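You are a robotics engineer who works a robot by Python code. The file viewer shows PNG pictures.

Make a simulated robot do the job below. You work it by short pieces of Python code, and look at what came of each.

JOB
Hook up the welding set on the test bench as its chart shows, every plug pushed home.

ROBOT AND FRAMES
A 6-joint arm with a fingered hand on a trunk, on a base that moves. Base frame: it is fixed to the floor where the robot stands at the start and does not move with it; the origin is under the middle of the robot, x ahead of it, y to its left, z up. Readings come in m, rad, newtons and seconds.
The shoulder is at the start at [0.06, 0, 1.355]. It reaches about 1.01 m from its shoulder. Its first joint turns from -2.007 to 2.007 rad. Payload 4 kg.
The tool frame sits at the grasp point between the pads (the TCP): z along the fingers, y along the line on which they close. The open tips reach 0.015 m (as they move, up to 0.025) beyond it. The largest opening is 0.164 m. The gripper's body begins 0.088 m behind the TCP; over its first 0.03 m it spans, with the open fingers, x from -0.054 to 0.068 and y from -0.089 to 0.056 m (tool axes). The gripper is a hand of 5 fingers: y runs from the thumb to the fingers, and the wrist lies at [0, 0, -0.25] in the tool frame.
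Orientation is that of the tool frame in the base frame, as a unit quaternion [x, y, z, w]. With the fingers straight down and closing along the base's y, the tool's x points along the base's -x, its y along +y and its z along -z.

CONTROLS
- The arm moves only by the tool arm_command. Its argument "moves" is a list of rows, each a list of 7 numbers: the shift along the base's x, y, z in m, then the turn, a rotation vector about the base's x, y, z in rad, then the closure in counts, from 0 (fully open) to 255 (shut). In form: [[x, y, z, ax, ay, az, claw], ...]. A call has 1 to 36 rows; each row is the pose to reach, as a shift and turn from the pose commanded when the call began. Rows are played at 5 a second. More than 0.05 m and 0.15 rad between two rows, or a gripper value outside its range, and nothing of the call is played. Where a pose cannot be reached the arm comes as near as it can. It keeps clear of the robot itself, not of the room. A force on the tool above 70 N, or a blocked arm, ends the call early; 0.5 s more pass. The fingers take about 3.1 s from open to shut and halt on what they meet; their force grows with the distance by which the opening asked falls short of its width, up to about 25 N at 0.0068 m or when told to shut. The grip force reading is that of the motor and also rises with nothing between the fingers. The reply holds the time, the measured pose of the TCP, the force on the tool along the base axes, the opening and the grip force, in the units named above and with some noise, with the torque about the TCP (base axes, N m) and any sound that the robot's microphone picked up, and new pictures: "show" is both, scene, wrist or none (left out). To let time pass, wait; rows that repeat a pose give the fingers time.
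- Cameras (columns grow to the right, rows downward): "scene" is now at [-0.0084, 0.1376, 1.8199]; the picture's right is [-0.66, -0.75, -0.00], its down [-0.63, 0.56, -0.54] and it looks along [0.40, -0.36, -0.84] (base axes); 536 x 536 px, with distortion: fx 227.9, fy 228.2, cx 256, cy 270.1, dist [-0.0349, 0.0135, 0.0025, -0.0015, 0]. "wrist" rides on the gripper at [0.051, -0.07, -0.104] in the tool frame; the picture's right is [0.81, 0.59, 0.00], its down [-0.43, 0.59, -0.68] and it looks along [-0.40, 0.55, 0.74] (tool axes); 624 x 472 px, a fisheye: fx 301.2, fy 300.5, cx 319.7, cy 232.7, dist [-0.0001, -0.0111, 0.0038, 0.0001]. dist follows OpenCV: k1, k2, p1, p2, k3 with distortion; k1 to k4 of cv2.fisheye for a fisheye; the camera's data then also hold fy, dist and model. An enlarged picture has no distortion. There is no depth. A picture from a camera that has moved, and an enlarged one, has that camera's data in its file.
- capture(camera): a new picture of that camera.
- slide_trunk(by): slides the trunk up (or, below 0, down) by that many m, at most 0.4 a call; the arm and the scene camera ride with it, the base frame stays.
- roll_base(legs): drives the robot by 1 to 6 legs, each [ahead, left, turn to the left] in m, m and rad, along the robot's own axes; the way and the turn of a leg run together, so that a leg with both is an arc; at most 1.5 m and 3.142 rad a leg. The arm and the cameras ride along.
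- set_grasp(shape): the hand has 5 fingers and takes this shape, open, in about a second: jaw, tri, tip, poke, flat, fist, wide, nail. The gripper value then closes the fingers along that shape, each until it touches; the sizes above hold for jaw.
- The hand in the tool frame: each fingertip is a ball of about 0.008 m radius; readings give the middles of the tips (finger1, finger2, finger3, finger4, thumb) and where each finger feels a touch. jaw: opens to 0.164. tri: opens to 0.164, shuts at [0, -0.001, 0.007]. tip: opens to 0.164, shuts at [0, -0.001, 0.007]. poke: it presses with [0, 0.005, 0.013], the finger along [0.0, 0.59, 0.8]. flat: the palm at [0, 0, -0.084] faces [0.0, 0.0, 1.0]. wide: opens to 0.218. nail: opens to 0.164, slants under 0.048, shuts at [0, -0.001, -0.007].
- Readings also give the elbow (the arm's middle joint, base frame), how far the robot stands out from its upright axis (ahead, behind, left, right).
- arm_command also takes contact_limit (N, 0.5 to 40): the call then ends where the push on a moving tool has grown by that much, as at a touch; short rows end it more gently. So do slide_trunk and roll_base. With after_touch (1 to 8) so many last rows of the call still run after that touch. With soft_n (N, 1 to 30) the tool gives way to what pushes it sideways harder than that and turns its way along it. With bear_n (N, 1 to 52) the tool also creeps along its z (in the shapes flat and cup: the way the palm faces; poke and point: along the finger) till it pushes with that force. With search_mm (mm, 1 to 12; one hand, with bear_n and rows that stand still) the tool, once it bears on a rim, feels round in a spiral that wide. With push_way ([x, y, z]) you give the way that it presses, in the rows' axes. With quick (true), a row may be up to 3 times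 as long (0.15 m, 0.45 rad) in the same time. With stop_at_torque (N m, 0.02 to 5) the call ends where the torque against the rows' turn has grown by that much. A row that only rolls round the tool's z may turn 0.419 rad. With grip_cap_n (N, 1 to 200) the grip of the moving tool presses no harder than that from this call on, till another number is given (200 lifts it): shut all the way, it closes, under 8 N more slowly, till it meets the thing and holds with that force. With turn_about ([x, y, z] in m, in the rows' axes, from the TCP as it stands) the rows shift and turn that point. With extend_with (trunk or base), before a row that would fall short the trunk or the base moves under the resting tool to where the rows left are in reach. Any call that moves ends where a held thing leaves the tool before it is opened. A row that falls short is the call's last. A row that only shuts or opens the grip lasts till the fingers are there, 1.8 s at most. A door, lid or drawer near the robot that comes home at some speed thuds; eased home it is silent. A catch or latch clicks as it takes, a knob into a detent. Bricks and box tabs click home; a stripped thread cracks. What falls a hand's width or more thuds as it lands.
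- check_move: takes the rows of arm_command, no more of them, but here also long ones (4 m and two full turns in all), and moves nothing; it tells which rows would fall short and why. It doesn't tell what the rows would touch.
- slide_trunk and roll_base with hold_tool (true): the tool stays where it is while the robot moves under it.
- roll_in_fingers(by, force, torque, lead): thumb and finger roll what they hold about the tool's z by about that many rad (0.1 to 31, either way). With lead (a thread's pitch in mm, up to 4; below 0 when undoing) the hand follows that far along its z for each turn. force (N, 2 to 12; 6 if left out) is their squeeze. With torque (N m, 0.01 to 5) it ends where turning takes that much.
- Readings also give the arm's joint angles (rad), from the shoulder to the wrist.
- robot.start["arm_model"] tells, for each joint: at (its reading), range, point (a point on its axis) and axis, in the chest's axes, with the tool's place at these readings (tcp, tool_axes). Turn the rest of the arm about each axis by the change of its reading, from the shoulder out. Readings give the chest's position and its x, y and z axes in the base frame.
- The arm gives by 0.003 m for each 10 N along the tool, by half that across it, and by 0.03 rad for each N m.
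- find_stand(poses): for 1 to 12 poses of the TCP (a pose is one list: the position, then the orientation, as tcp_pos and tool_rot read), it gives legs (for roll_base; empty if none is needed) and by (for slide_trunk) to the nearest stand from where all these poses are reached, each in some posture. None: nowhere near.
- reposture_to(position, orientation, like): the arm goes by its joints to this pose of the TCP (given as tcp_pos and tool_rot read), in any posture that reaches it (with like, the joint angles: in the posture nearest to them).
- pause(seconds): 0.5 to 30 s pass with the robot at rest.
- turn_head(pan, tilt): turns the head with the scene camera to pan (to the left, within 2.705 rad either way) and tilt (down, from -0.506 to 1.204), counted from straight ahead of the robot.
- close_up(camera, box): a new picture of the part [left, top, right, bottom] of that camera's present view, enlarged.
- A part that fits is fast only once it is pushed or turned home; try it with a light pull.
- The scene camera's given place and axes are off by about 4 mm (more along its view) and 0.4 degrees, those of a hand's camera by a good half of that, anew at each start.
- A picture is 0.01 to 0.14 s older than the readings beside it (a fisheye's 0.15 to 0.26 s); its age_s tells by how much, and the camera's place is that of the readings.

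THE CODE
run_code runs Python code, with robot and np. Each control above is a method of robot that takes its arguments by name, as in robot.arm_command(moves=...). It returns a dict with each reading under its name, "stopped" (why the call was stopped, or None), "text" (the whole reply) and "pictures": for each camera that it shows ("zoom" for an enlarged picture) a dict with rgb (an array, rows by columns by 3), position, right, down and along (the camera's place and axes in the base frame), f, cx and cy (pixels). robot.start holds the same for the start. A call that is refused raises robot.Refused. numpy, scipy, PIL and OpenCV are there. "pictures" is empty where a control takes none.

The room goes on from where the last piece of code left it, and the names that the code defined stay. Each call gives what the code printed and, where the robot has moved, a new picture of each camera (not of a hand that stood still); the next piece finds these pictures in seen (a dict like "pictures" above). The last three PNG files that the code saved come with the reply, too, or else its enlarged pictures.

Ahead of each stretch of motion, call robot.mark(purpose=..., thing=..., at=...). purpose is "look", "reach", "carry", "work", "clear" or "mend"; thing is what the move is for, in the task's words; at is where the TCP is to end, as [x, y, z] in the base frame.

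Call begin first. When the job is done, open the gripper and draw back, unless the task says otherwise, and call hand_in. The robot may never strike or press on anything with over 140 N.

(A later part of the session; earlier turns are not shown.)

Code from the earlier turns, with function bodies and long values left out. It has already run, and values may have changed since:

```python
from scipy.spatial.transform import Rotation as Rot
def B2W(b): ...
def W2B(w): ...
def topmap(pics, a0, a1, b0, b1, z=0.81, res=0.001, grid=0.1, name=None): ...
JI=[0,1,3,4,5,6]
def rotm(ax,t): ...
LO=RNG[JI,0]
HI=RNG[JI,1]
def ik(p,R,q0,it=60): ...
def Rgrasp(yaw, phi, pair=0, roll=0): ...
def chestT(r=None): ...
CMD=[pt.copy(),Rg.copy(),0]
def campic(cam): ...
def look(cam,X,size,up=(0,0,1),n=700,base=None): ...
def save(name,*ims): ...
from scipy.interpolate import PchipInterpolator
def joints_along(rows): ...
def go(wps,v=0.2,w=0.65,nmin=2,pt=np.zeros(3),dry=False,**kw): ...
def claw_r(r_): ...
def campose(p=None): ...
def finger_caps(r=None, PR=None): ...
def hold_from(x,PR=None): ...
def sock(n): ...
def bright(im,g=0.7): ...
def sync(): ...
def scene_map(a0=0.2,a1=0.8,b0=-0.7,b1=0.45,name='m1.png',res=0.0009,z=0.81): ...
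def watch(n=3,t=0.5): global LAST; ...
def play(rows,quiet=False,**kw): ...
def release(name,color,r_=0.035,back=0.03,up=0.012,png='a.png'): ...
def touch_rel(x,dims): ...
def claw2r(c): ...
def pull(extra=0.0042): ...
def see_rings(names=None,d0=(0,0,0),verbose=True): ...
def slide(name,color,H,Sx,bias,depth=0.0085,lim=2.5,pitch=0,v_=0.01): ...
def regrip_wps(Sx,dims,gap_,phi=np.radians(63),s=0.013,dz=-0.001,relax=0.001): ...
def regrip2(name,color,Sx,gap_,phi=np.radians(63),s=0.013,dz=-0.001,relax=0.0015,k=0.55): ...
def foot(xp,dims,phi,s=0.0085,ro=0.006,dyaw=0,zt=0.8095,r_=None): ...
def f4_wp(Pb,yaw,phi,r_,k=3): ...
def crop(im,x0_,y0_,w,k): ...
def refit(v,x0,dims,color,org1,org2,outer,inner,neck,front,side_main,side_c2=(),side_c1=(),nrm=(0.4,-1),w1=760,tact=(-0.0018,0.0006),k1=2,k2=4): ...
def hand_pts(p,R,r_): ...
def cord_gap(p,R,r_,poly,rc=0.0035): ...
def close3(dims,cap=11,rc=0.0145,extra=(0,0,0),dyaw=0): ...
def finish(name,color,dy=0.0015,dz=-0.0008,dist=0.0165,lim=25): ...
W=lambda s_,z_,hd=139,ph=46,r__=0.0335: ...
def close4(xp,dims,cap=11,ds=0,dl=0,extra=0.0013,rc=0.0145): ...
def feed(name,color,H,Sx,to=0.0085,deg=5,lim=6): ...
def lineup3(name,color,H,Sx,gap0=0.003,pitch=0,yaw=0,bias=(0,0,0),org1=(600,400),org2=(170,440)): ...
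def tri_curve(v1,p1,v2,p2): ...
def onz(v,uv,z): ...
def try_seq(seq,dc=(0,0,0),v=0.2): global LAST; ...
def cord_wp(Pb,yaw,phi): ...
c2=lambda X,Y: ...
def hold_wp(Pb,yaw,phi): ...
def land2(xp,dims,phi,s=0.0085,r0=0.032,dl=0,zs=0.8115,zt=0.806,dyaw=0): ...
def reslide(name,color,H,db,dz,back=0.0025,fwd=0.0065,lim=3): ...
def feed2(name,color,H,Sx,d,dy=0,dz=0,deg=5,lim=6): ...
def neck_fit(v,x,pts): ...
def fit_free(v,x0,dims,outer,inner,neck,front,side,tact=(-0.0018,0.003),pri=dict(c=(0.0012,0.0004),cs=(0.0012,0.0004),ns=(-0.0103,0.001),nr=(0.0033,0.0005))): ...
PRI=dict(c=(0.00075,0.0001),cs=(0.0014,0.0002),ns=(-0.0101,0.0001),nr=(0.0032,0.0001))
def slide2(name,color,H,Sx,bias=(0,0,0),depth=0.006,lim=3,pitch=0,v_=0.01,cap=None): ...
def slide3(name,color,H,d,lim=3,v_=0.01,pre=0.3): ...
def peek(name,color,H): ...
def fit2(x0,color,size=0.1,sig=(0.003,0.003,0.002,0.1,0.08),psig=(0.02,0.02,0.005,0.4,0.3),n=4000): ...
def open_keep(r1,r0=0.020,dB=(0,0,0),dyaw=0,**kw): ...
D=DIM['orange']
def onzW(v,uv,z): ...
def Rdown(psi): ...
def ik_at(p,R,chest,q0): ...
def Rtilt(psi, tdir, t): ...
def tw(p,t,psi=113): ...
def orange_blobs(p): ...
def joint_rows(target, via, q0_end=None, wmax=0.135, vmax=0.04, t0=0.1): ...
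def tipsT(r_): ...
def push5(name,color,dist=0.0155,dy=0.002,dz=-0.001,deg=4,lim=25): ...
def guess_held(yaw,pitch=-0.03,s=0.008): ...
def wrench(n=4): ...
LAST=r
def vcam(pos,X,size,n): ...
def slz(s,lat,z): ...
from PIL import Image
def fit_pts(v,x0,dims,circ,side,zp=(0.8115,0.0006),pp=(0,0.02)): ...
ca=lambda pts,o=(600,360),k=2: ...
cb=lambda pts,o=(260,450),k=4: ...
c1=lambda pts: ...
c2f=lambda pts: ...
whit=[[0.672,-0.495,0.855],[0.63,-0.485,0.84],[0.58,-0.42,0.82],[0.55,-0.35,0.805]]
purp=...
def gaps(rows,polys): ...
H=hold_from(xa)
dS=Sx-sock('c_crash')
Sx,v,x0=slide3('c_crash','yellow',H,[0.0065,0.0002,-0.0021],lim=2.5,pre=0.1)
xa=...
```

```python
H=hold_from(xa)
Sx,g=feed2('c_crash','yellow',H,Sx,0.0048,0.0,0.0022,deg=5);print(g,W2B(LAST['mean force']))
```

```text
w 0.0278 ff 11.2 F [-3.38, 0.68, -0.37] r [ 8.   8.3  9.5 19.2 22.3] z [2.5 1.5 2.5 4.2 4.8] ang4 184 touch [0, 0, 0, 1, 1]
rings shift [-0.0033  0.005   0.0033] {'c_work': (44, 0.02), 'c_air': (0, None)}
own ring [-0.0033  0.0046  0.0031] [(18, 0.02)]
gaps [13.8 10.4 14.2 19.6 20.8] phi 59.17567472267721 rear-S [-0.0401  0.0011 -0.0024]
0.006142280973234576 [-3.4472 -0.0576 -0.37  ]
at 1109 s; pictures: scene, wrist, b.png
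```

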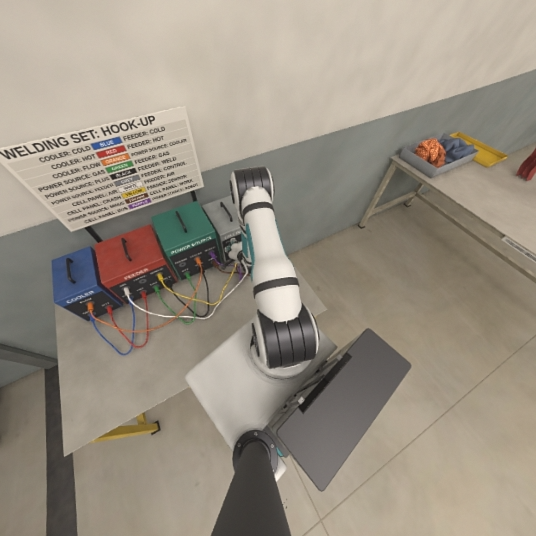

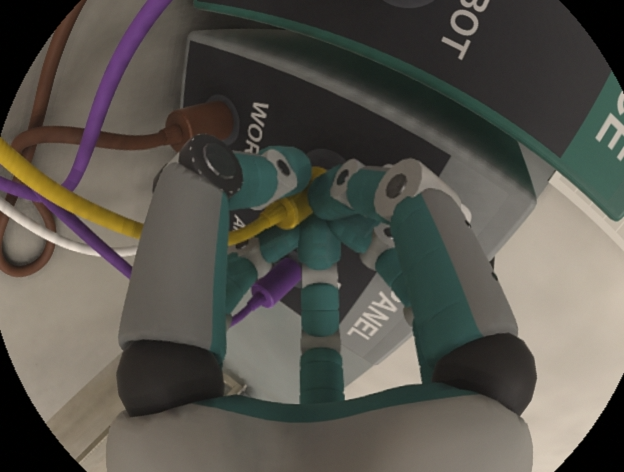

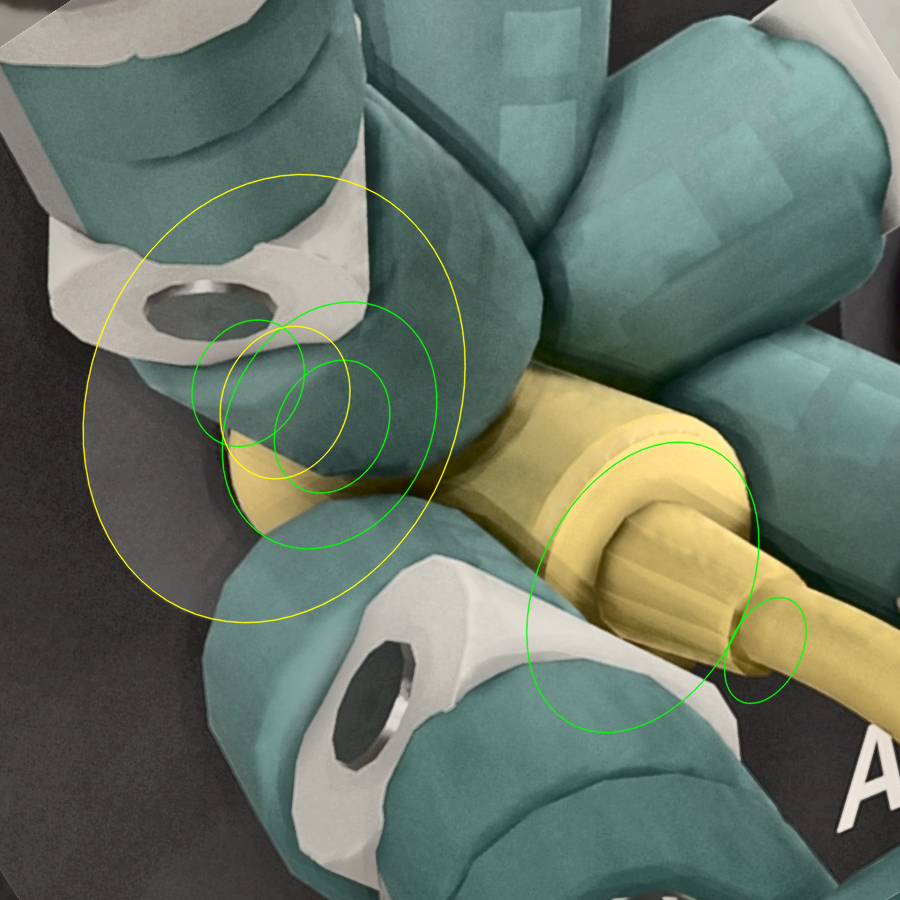

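```python
regrip2('c_crash','yellow',Sx,0.0063,phi=np.radians(65),relax=0.0025,dz=-0.0005);print(W2B(LAST['mean force']))
```

```text
w 0.0193 ff 25.3 F [1.42, -0.83, 4.42] r [10.8 11.8 13.9 18.3 15.9] z [6.2 4.9 6.9 5.9 5. ] ang4 196 touch [1, 1, 1, 1, 1]
tips (s,l,u) [[15.9, 8.9, 3.1], [18.6, -2.0, 11.8], [17.5, -14.4, 5.0], [8.2, -12.9, -12.2], [8.0, 7.7, -10.6]]
touch (s,l,u) [[16.4, 3.9, 2.3], [23.1, -2.7, 5.9], [15.4, -11.6, 2.4], [8.3, -10.2, -9.1], [8.1, 3.7, -8.9]]
[ 1.5645 -0.5076  4.42  ]
at 1113 s; pictures: scene, wrist, a.png
```

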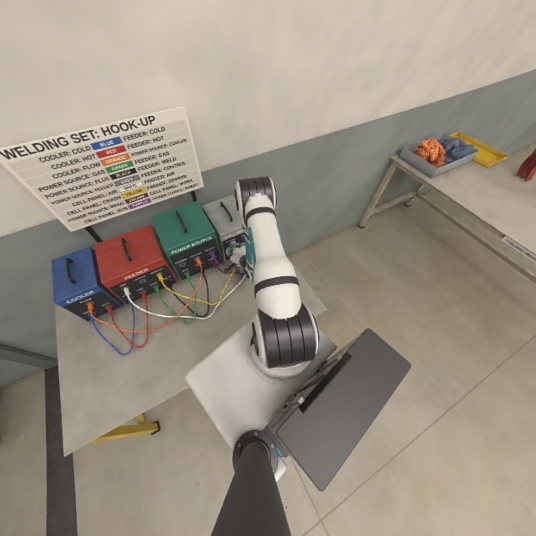

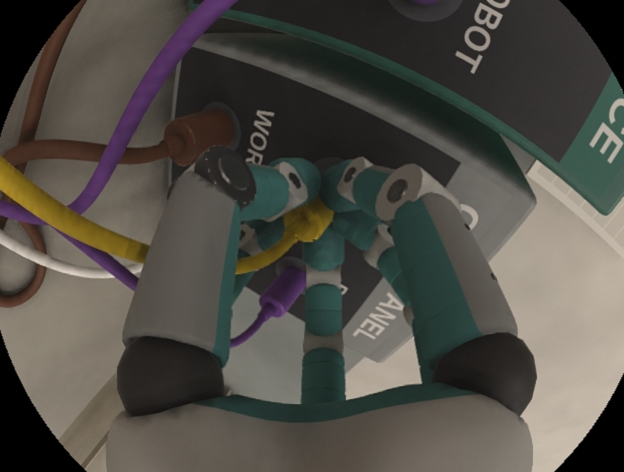

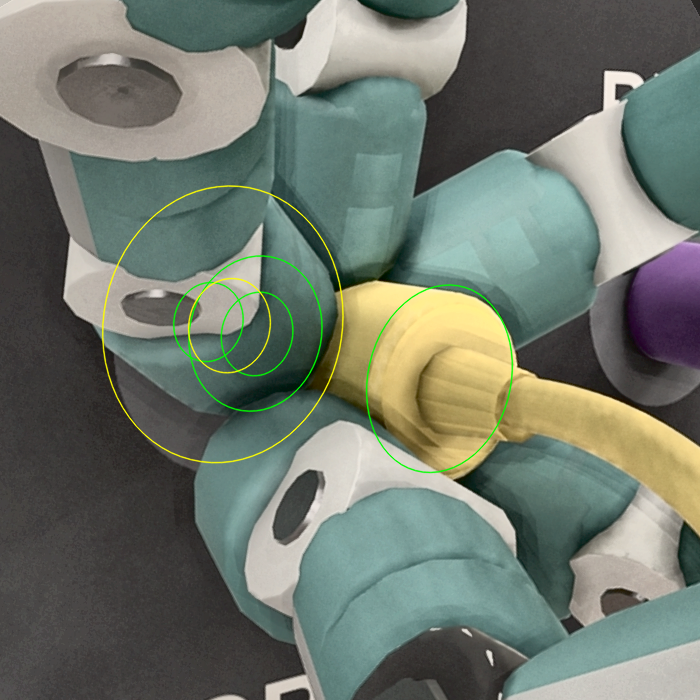

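```python
ok=push5('c_crash','yellow',dist=0.0155,dy=0.0,dz=0.0012,deg=4);watch(1)
```

```text
>> heard: snap
push F [-14.2232  -0.96     5.1   ] advanced [ 0.0071 -0.001   0.0002] snap
w 0.0194 ff 25.0 F [-13.2, 2.09, 5.27] r [11.3 10.8 13.9 18.3 15.9] z [6.  4.  6.9 5.9 5. ] ang4 196 touch [1, 1, 1, 1, 1]
at 1115 s; pictures: scene, wrist
```

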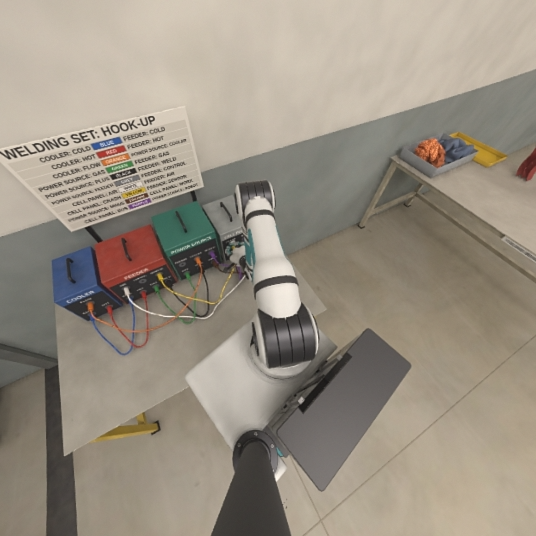

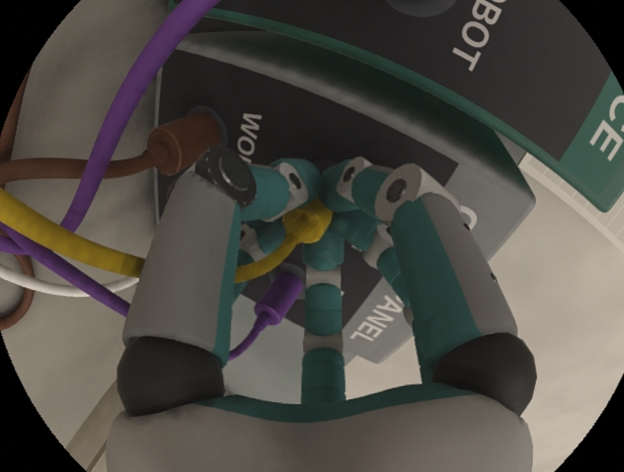

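```python
pull(0.0042);watch(1)
release('c_crash','yellow',r_=0.035)
v=look('wrist',B2W(sock('c_bus')+dS+[-0.02,0,0]),0.08,n=700);save('b.png',bright(v['rgb'],0.8))
```

```text
pull F [4.0908 0.4849 2.5   ]
w 0.0195 ff 24.9 F [4.14, -1.14, 2.38] r [11.3 11.3 13.9 18.3 15.9] z [6.  5.2 6.9 5.9 5. ] ang4 196 touch [1, 1, 1, 1, 1]
w 0.0551 ff 0.1 F [2.01, -0.42, 0.1] r [34.3 35.1 35.1 35.2 34.8] z [6.6 6.3 5.8 6.2 6.2] ang4 196 touch []
rings shift [-0.0028  0.005   0.002 ] {'c_work': (35, 0.05), 'c_air': (19, 0.03), 'c_crash': (52, 0.12), 'c_bus': (40, 0.09)}
n 54 med err mm 0.03
c_crash yellow front of body minus socket [-0.0028  0.001   0.0002] angles [-1.392  0.468]
at 1121 s; pictures: scene, wrist, a.png, b.png
```

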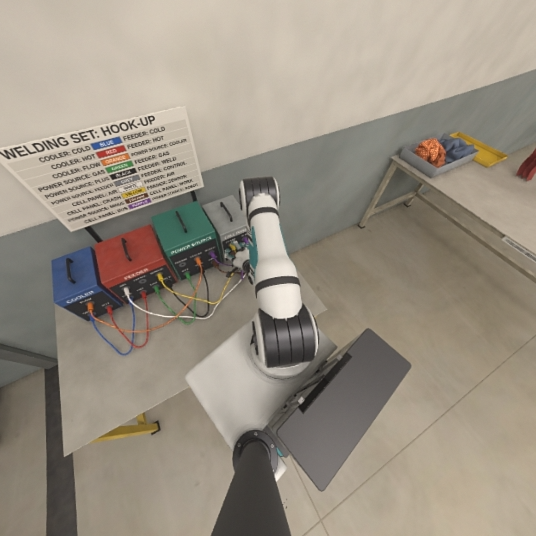

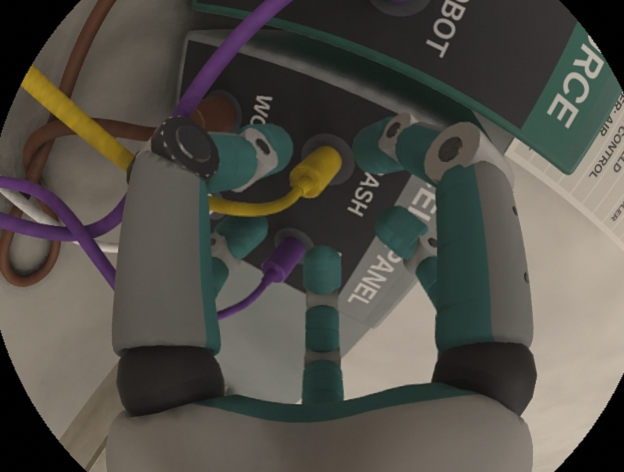

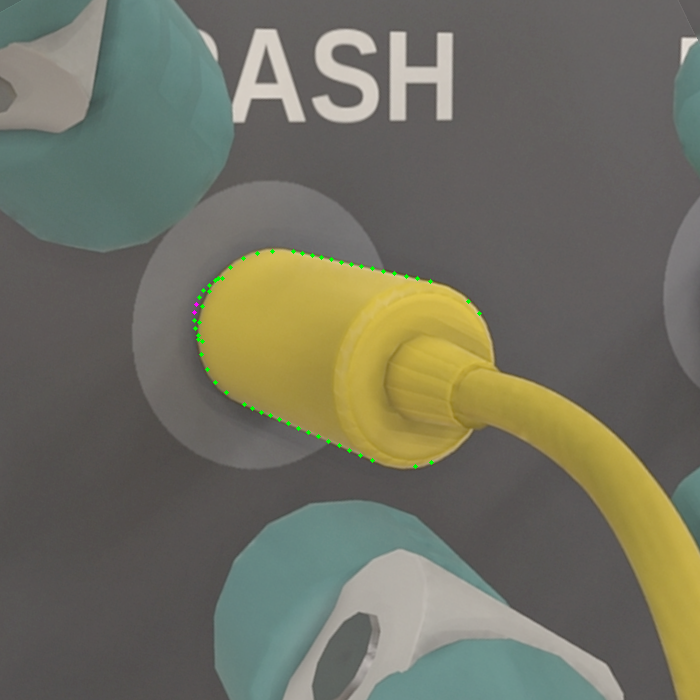

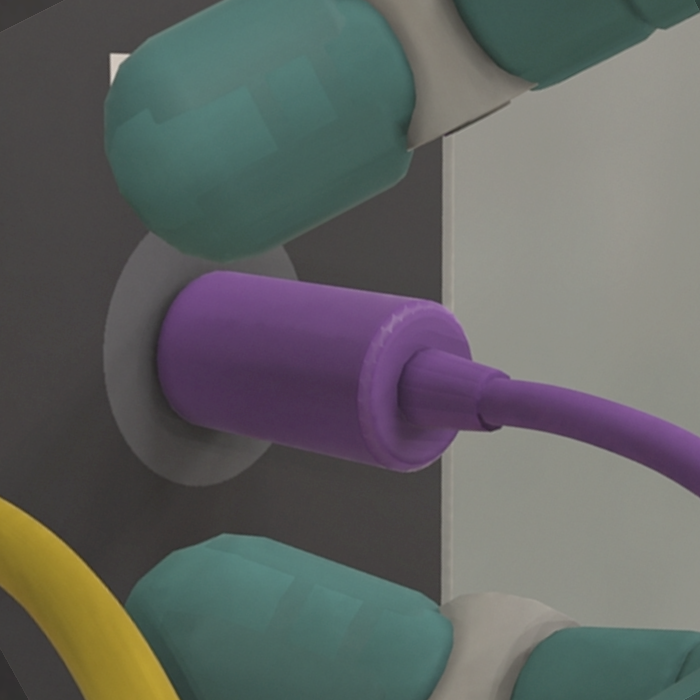

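```python
watch(1)
vs=look('scene',B2W([0.6,-0.37,0.9]),0.30,n=900);save('b.png',bright(vs['rgb'],0.8))
w=campic('wrist');Image.fromarray(w['rgb']).resize((1248,944),Image.LANCZOS).save('a.png')
P,Rr=campose();print(W2B(P),W2B(w['position']));print([(W2B(P+Rr@a).round(3).tolist(),W2B(P+Rr@b).round(3).tolist()) for a,b,rad in finger_caps()[9:]])
```

```text
w 0.0555 ff 0.1 F [1.63, -0.74, 0.42] r [34.3 35.1 35.1 35.6 34.8] z [6.6 6.3 5.8 6.1 6.2] ang4 198 touch []
[ 0.6577 -0.4146  0.9526] [ 0.5512 -0.3319  0.9645]
[([0.561, -0.442, 0.95], [0.603, -0.454, 0.915]), ([0.603, -0.454, 0.915], [0.639, -0.443, 0.918]), ([0.639, -0.443, 0.918], [0.653, -0.435, 0.924]), ([0.561, -0.388, 0.949], [0.603, -0.376, 0.915]), ([0.603, -0.376, 0.915], [0.64, -0.387, 0.919]), ([0.64, -0.387, 0.919], [0.653, -0.394, 0.924])]
at 1121 s; pictures: scene, wrist, b.png, a.png
```

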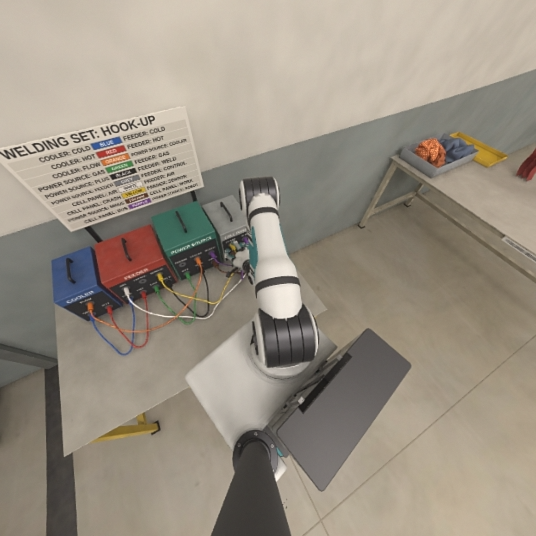

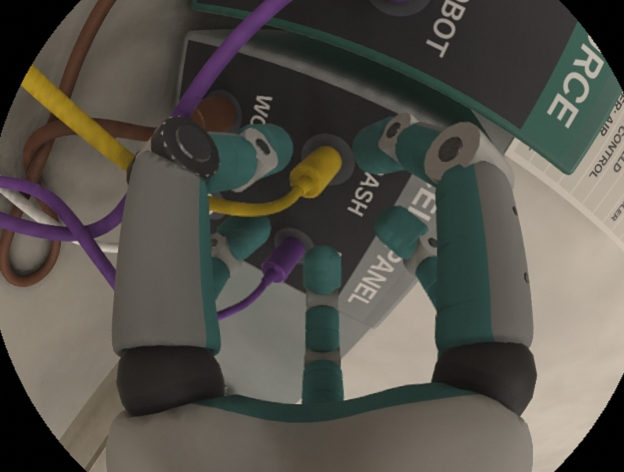

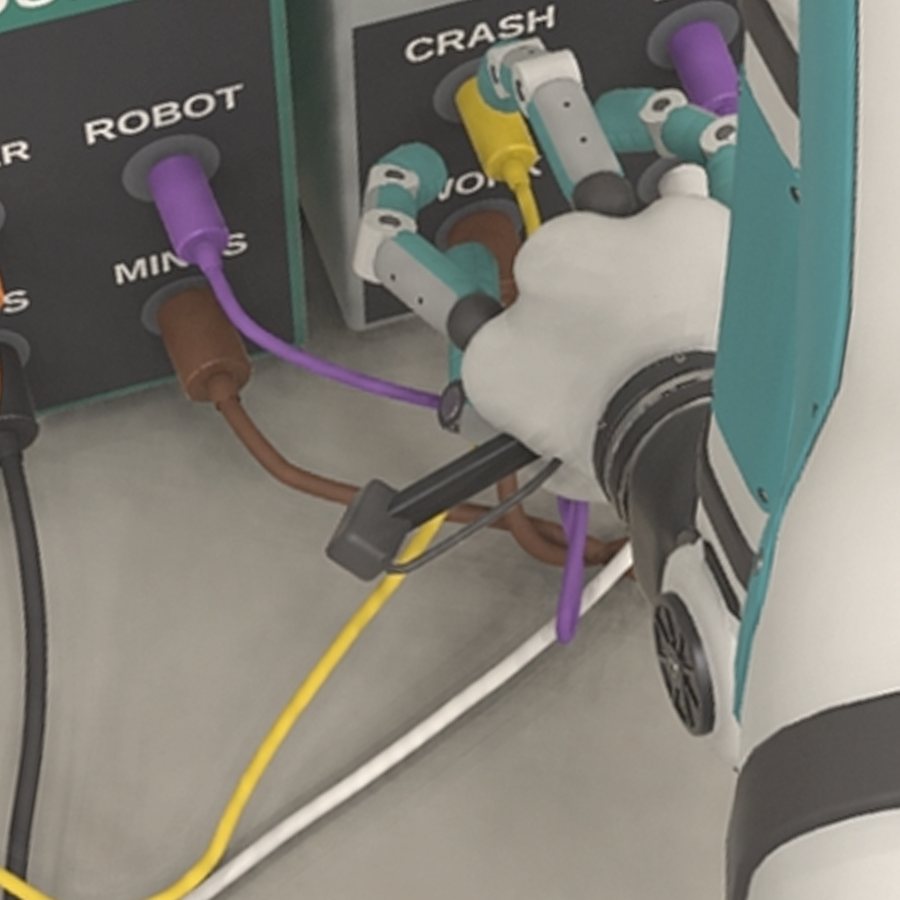

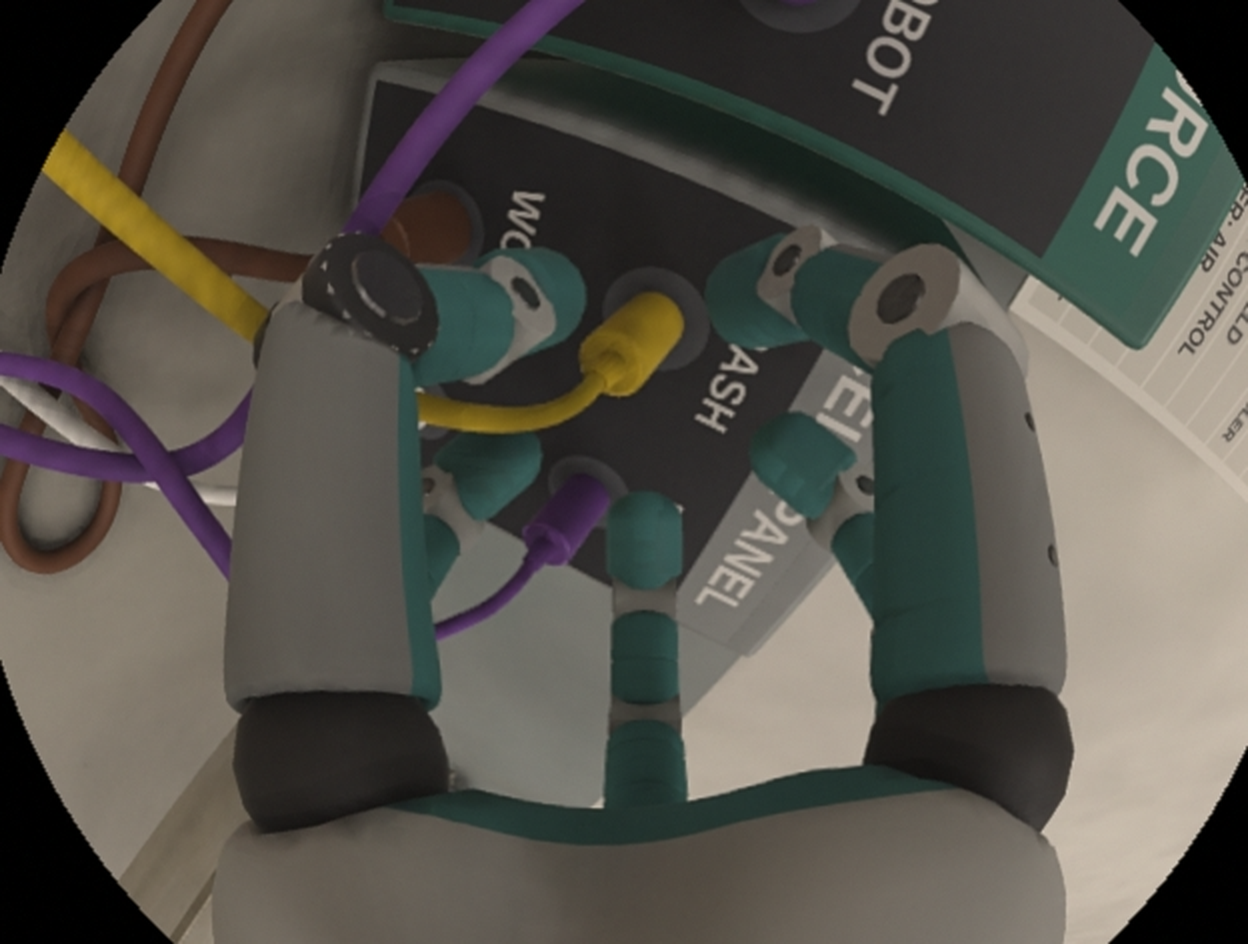

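```python
c,Rc=chestT();print('chest B',W2B(c),LO,HI,np.array(LAST['joint angles'])[JI])
scene_map(0.55,1.03,-0.74,-0.42,'b.png',res=0.0005,z=0.803);
```

```text
chest B [ 0.041  -0.3073  1.3869] [-1.9548 -0.3142  0.0349 -2.8623 -1.4137 -3.002 ] [1.9548 2.7053 2.5656 2.8623 1.4137 3.002 ] [ 0.581  1.288  1.955 -0.353 -1.306  0.593]
at 1121 s; pictures: b.png
```

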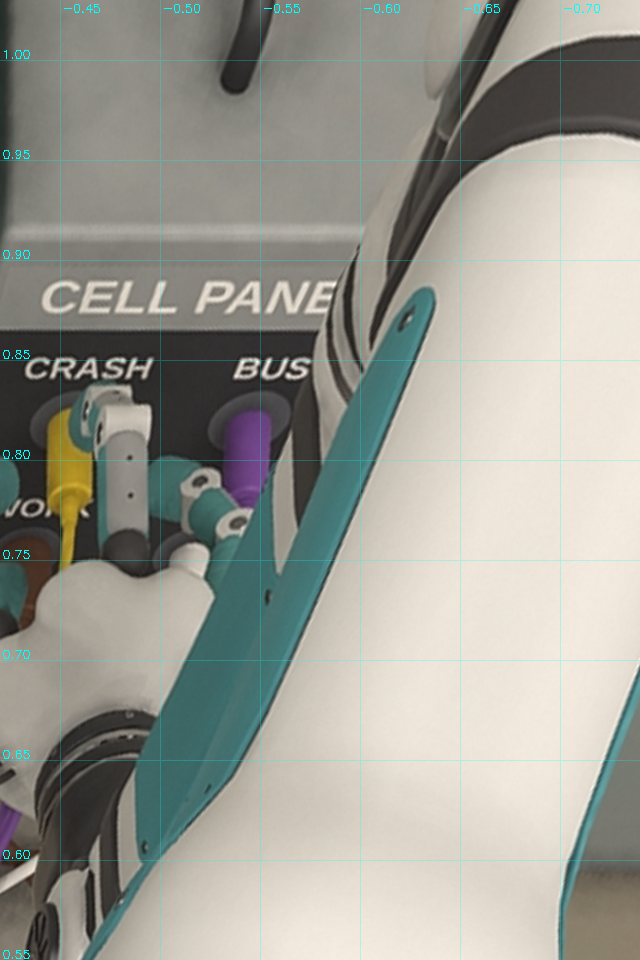

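```python
def Rhook(yaw,lean=0,az=0):
    # top-down hand; wrist leans by `lean` deg toward bench azimuth az
    R=Rgrasp(np.radians(yaw),0,2);d=B2W([np.cos(np.radians(az)),np.sin(np.radians(az)),0])
    return rotm(np.cross([0,0,1],d),np.radians(lean))@R
def hook_wp(a,b,z,yaw,lean=0,az=0,r_=0.011):
    R=Rhook(yaw,lean,az);return (B2W([a,b,z+r_*np.sin(np.radians(lean))])-R@np.array([0,0,0.007]),R,claw_r(r_))
def box_gap(p,R,r_):
    X,rad,K=hand_pts(p,R,max(r_,0.009));o=[]
    for b0,b1,zt in((-0.541,-0.37,1.03),(-0.36,0.356,1.11)):
        d=np.c_[np.maximum(0.714-X[:,0],0),np.maximum(np.maximum(b0-X[:,1],X[:,1]-b1),0),np.maximum(X[:,2]-zt,0)];o.append(np.linalg.norm(d,axis=1)-rad)
    o=np.min(o,0);i=np.argmin(o);return round(1000*float(o[i]),1),K[i]
c,Rc=chestT()
for yaw,lean,az in((41,0,0),(41,8,-90),(41,8,-120),(41,12,-120),(60,10,-110)):
    g=hook_wp(0.708,-0.603,0.809,yaw,lean,az);q,e=ik(Rc.T@(g[0]-c),Rc.T@g[1],np.array([0.6,1.2,1.2,0,0.6,1.0]));print(yaw,lean,az,q.round(2),round(e,4),box_gap(g[0],g[1],0.011),cord_gap(g[0],g[1],0.011,purp),cord_gap(g[0],g[1],0.011,whit))
path=np.array([[0.708,-0.603],[0.58,-0.606],[0.46,-0.605],[0.37,-0.56],[0.32,-0.45],[0.305,-0.25],[0.305,-0.1],[0.305,0.03]])
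s=np.r_[0,np.cumsum(np.linalg.norm(np.diff(path,axis=0),axis=1))];fp=PchipInterpolator(s,path);ss=np.linspace(0,s[-1],400);Hk=fp(ss)
for Leff in (0.2,):
  Pl=np.array([[0.908,-0.598],[0.908,-0.648]]);out=[]
  for i,h in enumerate(Hk):
    for k,sg in((0,1),(1,-1)):
        d=Pl[k]-h;d/=np.linalg.norm(d);at=h+sg*0.022*np.array([-d[1],d[0]]);d=Pl[k]-at;Pl[k]=at+d/np.linalg.norm(d)*min(Leff,np.linalg.norm(d))
    if i%40==39:print(h.round(3),Pl.round(3).tolist(),'heading %.0f'%np.degrees(np.arctan2(*(Pl.mean(0)-h)[::-1])),'sep %.3f'%np.linalg.norm(Pl[0]-Pl[1]))
for a,b in path:
    g=hook_wp(a,b,0.809,0);q,e=ik(Rc.T@(g[0]-c),Rc.T@g[1],np.array([0.6,1.2,1.5,0,0.1,1.0]));print(a,b,q.round(2),round(e,4))
```

```text
41 0 0 [ 0.69  1.76  0.48  0.    0.91 -0.56] 0.0 (6.9, 'body') (np.float64(41.1), 'cam') (np.float64(45.3), 'f1.0')
41 8 -90 [ 0.74  2.07  0.03  0.12  1.28 -0.64] 0.0101 (21.2, 'f2.0') (np.float64(58.4), 'cam') (np.float64(51.1), 'f1.0')
41 8 -120 [ 0.75  1.75  0.48  0.18  0.91 -0.72] 0.0 (20.5, 'f2.0') (np.float64(57.2), 'cam') (np.float64(49.5), 'f1.0')
41 12 -120 [ 0.77  1.77  0.46  0.26  0.93 -0.8 ] 0.0 (23.5, 'f2.0') (np.float64(65.2), 'cam') (np.float64(52.0), 'f1.0')
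60 10 -110 [ 0.76  1.9   0.21  0.2   1.08 -1.05] 0.0002 (11.1, 'f2.0') (np.float64(73.4), 'body') (np.float64(60.0), 'f1.0')
[ 0.615 -0.606] [[0.814, -0.592], [0.811, -0.64]] heading -3 sep 0.047
[ 0.519 -0.606] [[0.717, -0.589], [0.716, -0.635]] heading -2 sep 0.046
[ 0.425 -0.597] [[0.624, -0.586], [0.621, -0.631]] heading -4 sep 0.045
[ 0.353 -0.538] [[0.549, -0.574], [0.536, -0.617]] heading -17 sep 0.045
[ 0.319 -0.446] [[0.491, -0.546], [0.465, -0.581]] heading -37 sep 0.044
[ 0.309 -0.352] [[0.445, -0.497], [0.409, -0.524]] heading -53 sep 0.044
[ 0.305 -0.256] [[0.405, -0.428], [0.365, -0.445]] heading -66 sep 0.044
[ 0.305 -0.161] [[0.377, -0.346], [0.335, -0.357]] heading -75 sep 0.044
[ 0.305 -0.065] [[0.358, -0.257], [0.315, -0.264]] heading -81 sep 0.044
[0.305 0.03 ] [[0.347, -0.164], [0.303, -0.169]] heading -84 sep 0.044
0.708 -0.603 [0.69 1.76 0.48 0.   0.91 0.16] 0.0
0.58 -0.606 [0.8  1.4  1.27 0.   0.47 0.05] 0.0
0.46 -0.605 [ 0.93  1.28  1.64  0.01  0.22 -0.09] 0.0
0.37 -0.56 [ 1.    1.22  1.93  2.86  0.01 -3.  ] 0.0032
0.32 -0.45 [ 0.84  1.24  2.19  2.86  0.28 -3.  ] 0.051
0.305 -0.25 [ 0.01  1.29  2.3  -0.   -0.45  0.84] 0.0
0.305 -0.1 [-0.53  1.23  2.16  0.   -0.26  1.38] 0.0
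0.305 0.03 [-0.78  1.22  1.92  0.35 -0.    1.28] 0.0
at 1121 s; pictures: none, as the robot has not moved
```

```python
yel2=[[0.672,-0.415,0.936],[0.64,-0.412,0.925],[0.60,-0.385,0.895],[0.54,-0.31,0.845],[0.49,-0.23,0.81]]
sync();P0=CMD[0].copy()
tg=hook_wp(0.695,-0.608,0.865,41,8,-120)
rowsA=joint_rows(tg,[(0.14,P0+B2W([-0.012,-0.003,0.042])),(0.45,B2W([0.60,-0.50,1.0])),(0.75,B2W([0.635,-0.60,0.94]))],q0_end=[0.75,1.6,0.7,0.18,0.85,-0.72],t0=0.08)
def poses(rows):return [(CMD[0]+r_[:3],Rot.from_rotvec(r_[3:6]).as_matrix()@CMD[1],max(claw2r(r_[6]),0.009)) for r_ in rows]
print([box_gap(*p_)[0] for p_ in poses(rowsA)]);print(gaps(rowsA,[purp,yel2]))
print(robot.check_move(moves=rowsA.tolist())['text'])
Q,E_=joints_along(rowsA);print(Q[::2].round(2),E_.max())
```

```text
n 20 from [ 0.58  1.29  1.96 -0.35 -1.31  0.59] to [ 0.76  1.5   0.84  0.19  0.82 -0.76]
[28.4, 32.0, 36.0, 41.0, 50.0, 60.1, 68.8, 74.7, 74.8, 68.3, 57.2, 46.6, 37.8, 35.4, 34.5, 32.0, 29.5, 28.5, 26.8, 25.6]
[(12.1, 5.1), (27.9, 12.0), (45.6, 24.8), (52.9, 29.9), (57.9, 36.0), (60.4, 48.8), (65.3, 61.9), (68.9, 72.6), (68.2, 81.0), (62.6, 88.2), (57.8, 95.5), (55.4, 100.4), (56.4, 108.0), (56.6, 115.9), (54.3, 120.6), (51.8, 123.8), (50.2, 126.5), (50.6, 128.8), (52.7, 130.5), (54.1, 131.2)]
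every row is in reach
fingertips at the last pose, as now bent (base frame): [[0.542, -0.709, 0.87], [0.579, -0.726, 0.871], [0.574, -0.767, 0.866], [0.534, -0.774, 0.862], [0.514, -0.738, 0.864]]
[[ 0.58  1.27  1.98 -0.35 -1.31  0.59]
 [ 0.58  1.13  2.09 -0.33 -1.23  0.54]
 [ 0.57  0.99  2.16 -0.26 -0.97  0.37]
 [ 0.6   0.89  2.19 -0.2  -0.72  0.21]
 [ 0.64  0.84  2.14 -0.13 -0.46  0.05]
 [ 0.67  0.87  1.99 -0.07 -0.21 -0.11]
 [ 0.72  0.98  1.76 -0.    0.04 -0.27]
 [ 0.75  1.1   1.52  0.06  0.3  -0.43]
 [ 0.76  1.27  1.23  0.13  0.55 -0.59]
 [ 0.76  1.46  0.91  0.18  0.78 -0.74]] 9.559229050924548e-06
at 1121 s; pictures: scene, wrist
```

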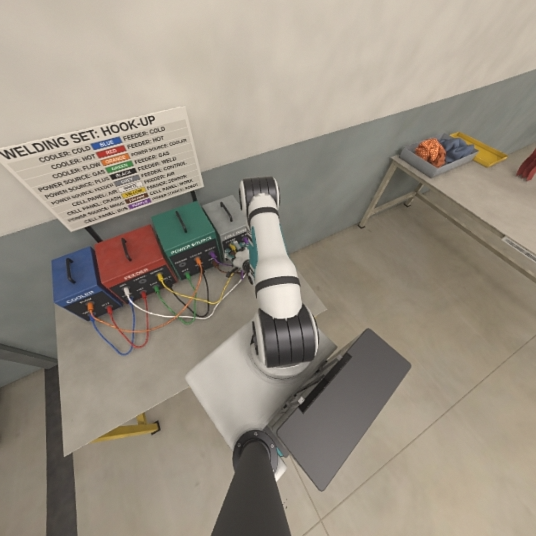

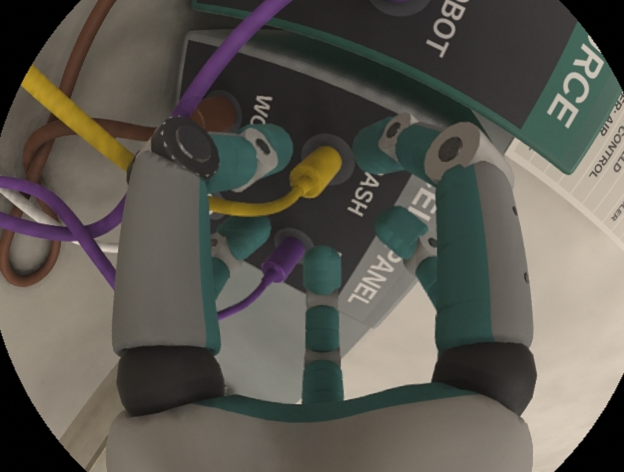

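```python
robot.mark(purpose='reach',thing='bend of the grey lead',at=[float(c) for c in hook_wp(0.708,-0.603,0.809,41,8,-120)[0]])
r=play(rowsA,quiet=True,grip_cap_n=200);watch(1);print(np.array(LAST['joint angles'])[JI],W2B(campose()[0]),W2B(chestT()[0]))
w=campic('wrist');Image.fromarray(w['rgb']).resize((1248,944),Image.LANCZOS).save('a.png')
topmap([w],0.62,0.98,-0.72,-0.5,z=0.8025,name='b.png',res=0.0004,grid=0.02)
scene_map(0.2,0.85,-0.72,0.3,'c.png');
```

```text
w 0.007 ff 0.0 F [0.15, -0.05, 0.2] r [11.1 12.8 12.6 11.4 12.8] z [5.3 6.9 6.8 5.9 7.5] ang4 198 touch []
[ 0.761  1.506  0.822  0.19   0.829 -0.752] [ 0.6955 -0.6109  0.8722] [ 0.0414 -0.308   1.3864]
at 1127 s; pictures: scene, wrist, a.png, b.png, c.png
```

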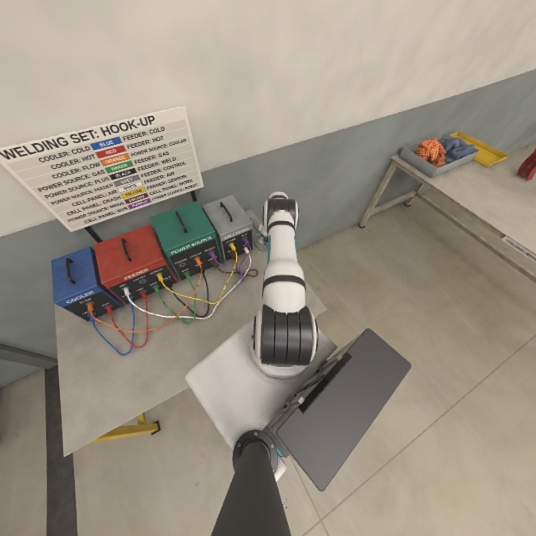

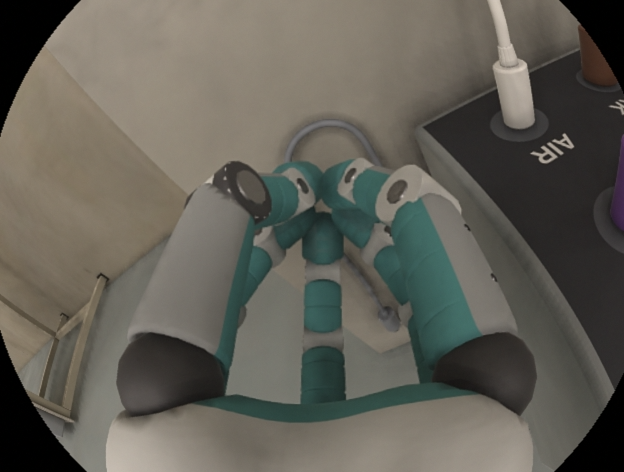

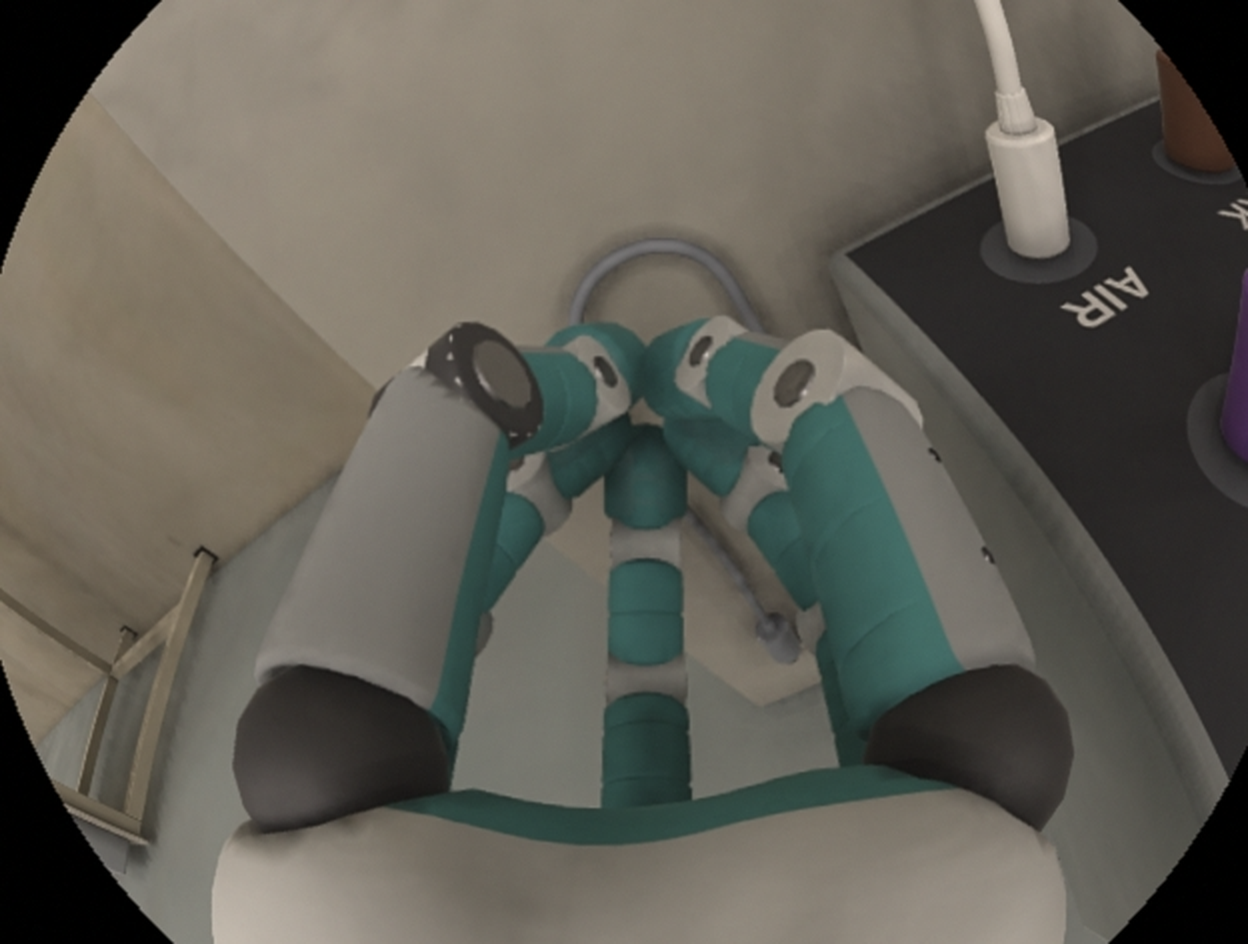

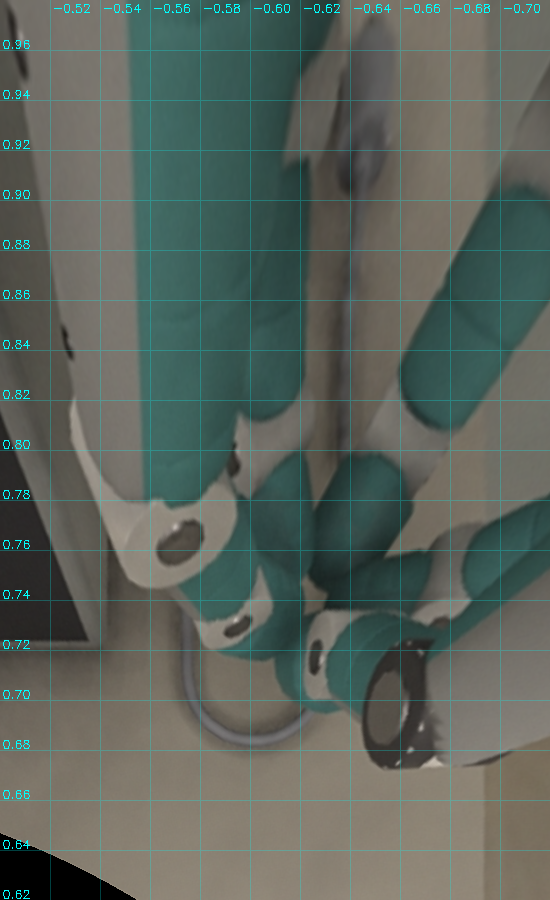

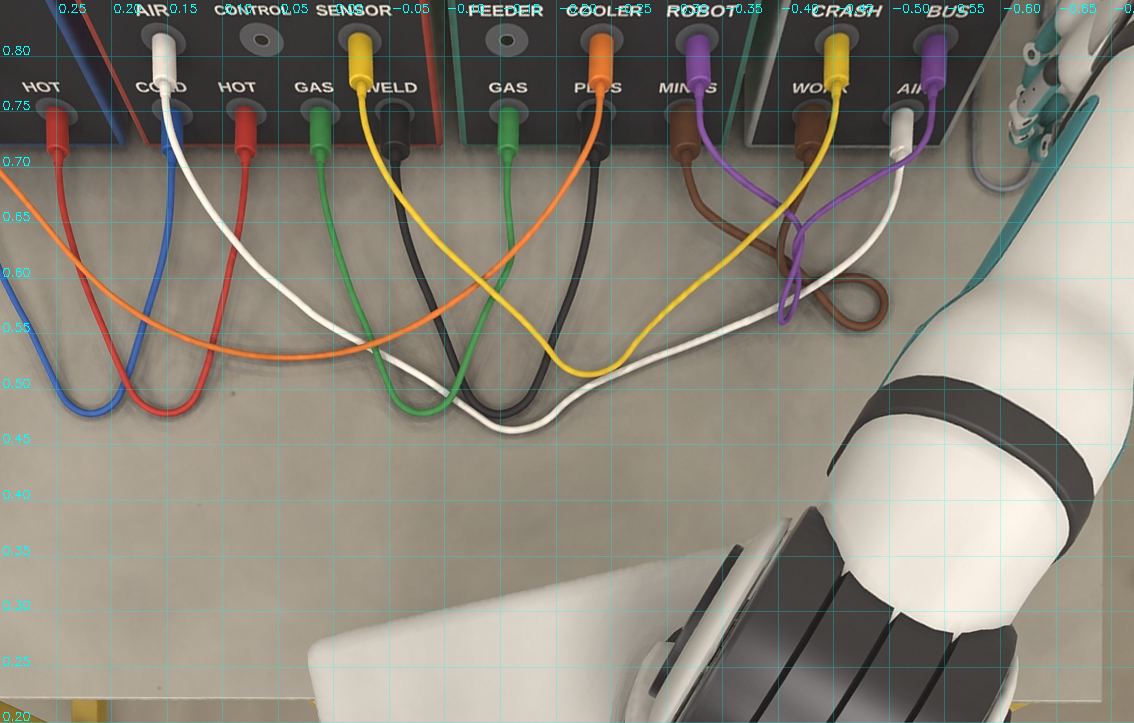

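```python
sync()
w1=hook_wp(0.711,-0.603,0.822,41,8,-120);w2=hook_wp(0.711,-0.6025,0.806,41,7,-120)
print(box_gap(w2[0],w2[1],0.011))
go([w1],v=0.08,quiet=True)
r=go([w2],v=0.02,contact_limit=2,quiet=True)
if r['stopped']:sync()
watch(1);P,Rr=campose();print([W2B(P+Rr@np.array(t)).round(4).tolist() for t in LAST['fingertips']],np.array(LAST['joint angles'])[JI])
w=campic('wrist');Image.fromarray(w['rgb']).resize((1248,944),Image.LANCZOS).save('a.png')
```

```text
(19.3, 'f2.0')
STOPPED stopped in row 6: the force on the tool changed by as much as was asked; the commanded pose now lies on the row's line, as far along as the tool got
w 0.0071 ff 0.0 F [0.06, -0.16, 0.45] r [11.1 12.8 12.6 11.4 12.8] z [5.3 6.9 6.8 5.9 7.5] ang4 198 touch []
[[0.7089, -0.5922, 0.8144], [0.7226, -0.5944, 0.8134], [0.7236, -0.6088, 0.8119], [0.7101, -0.6136, 0.8115], [0.7, -0.6029, 0.8105]] [ 0.735  1.784  0.417  0.157  0.951 -0.686]
at 1131 s; pictures: scene, wrist, a.png
```

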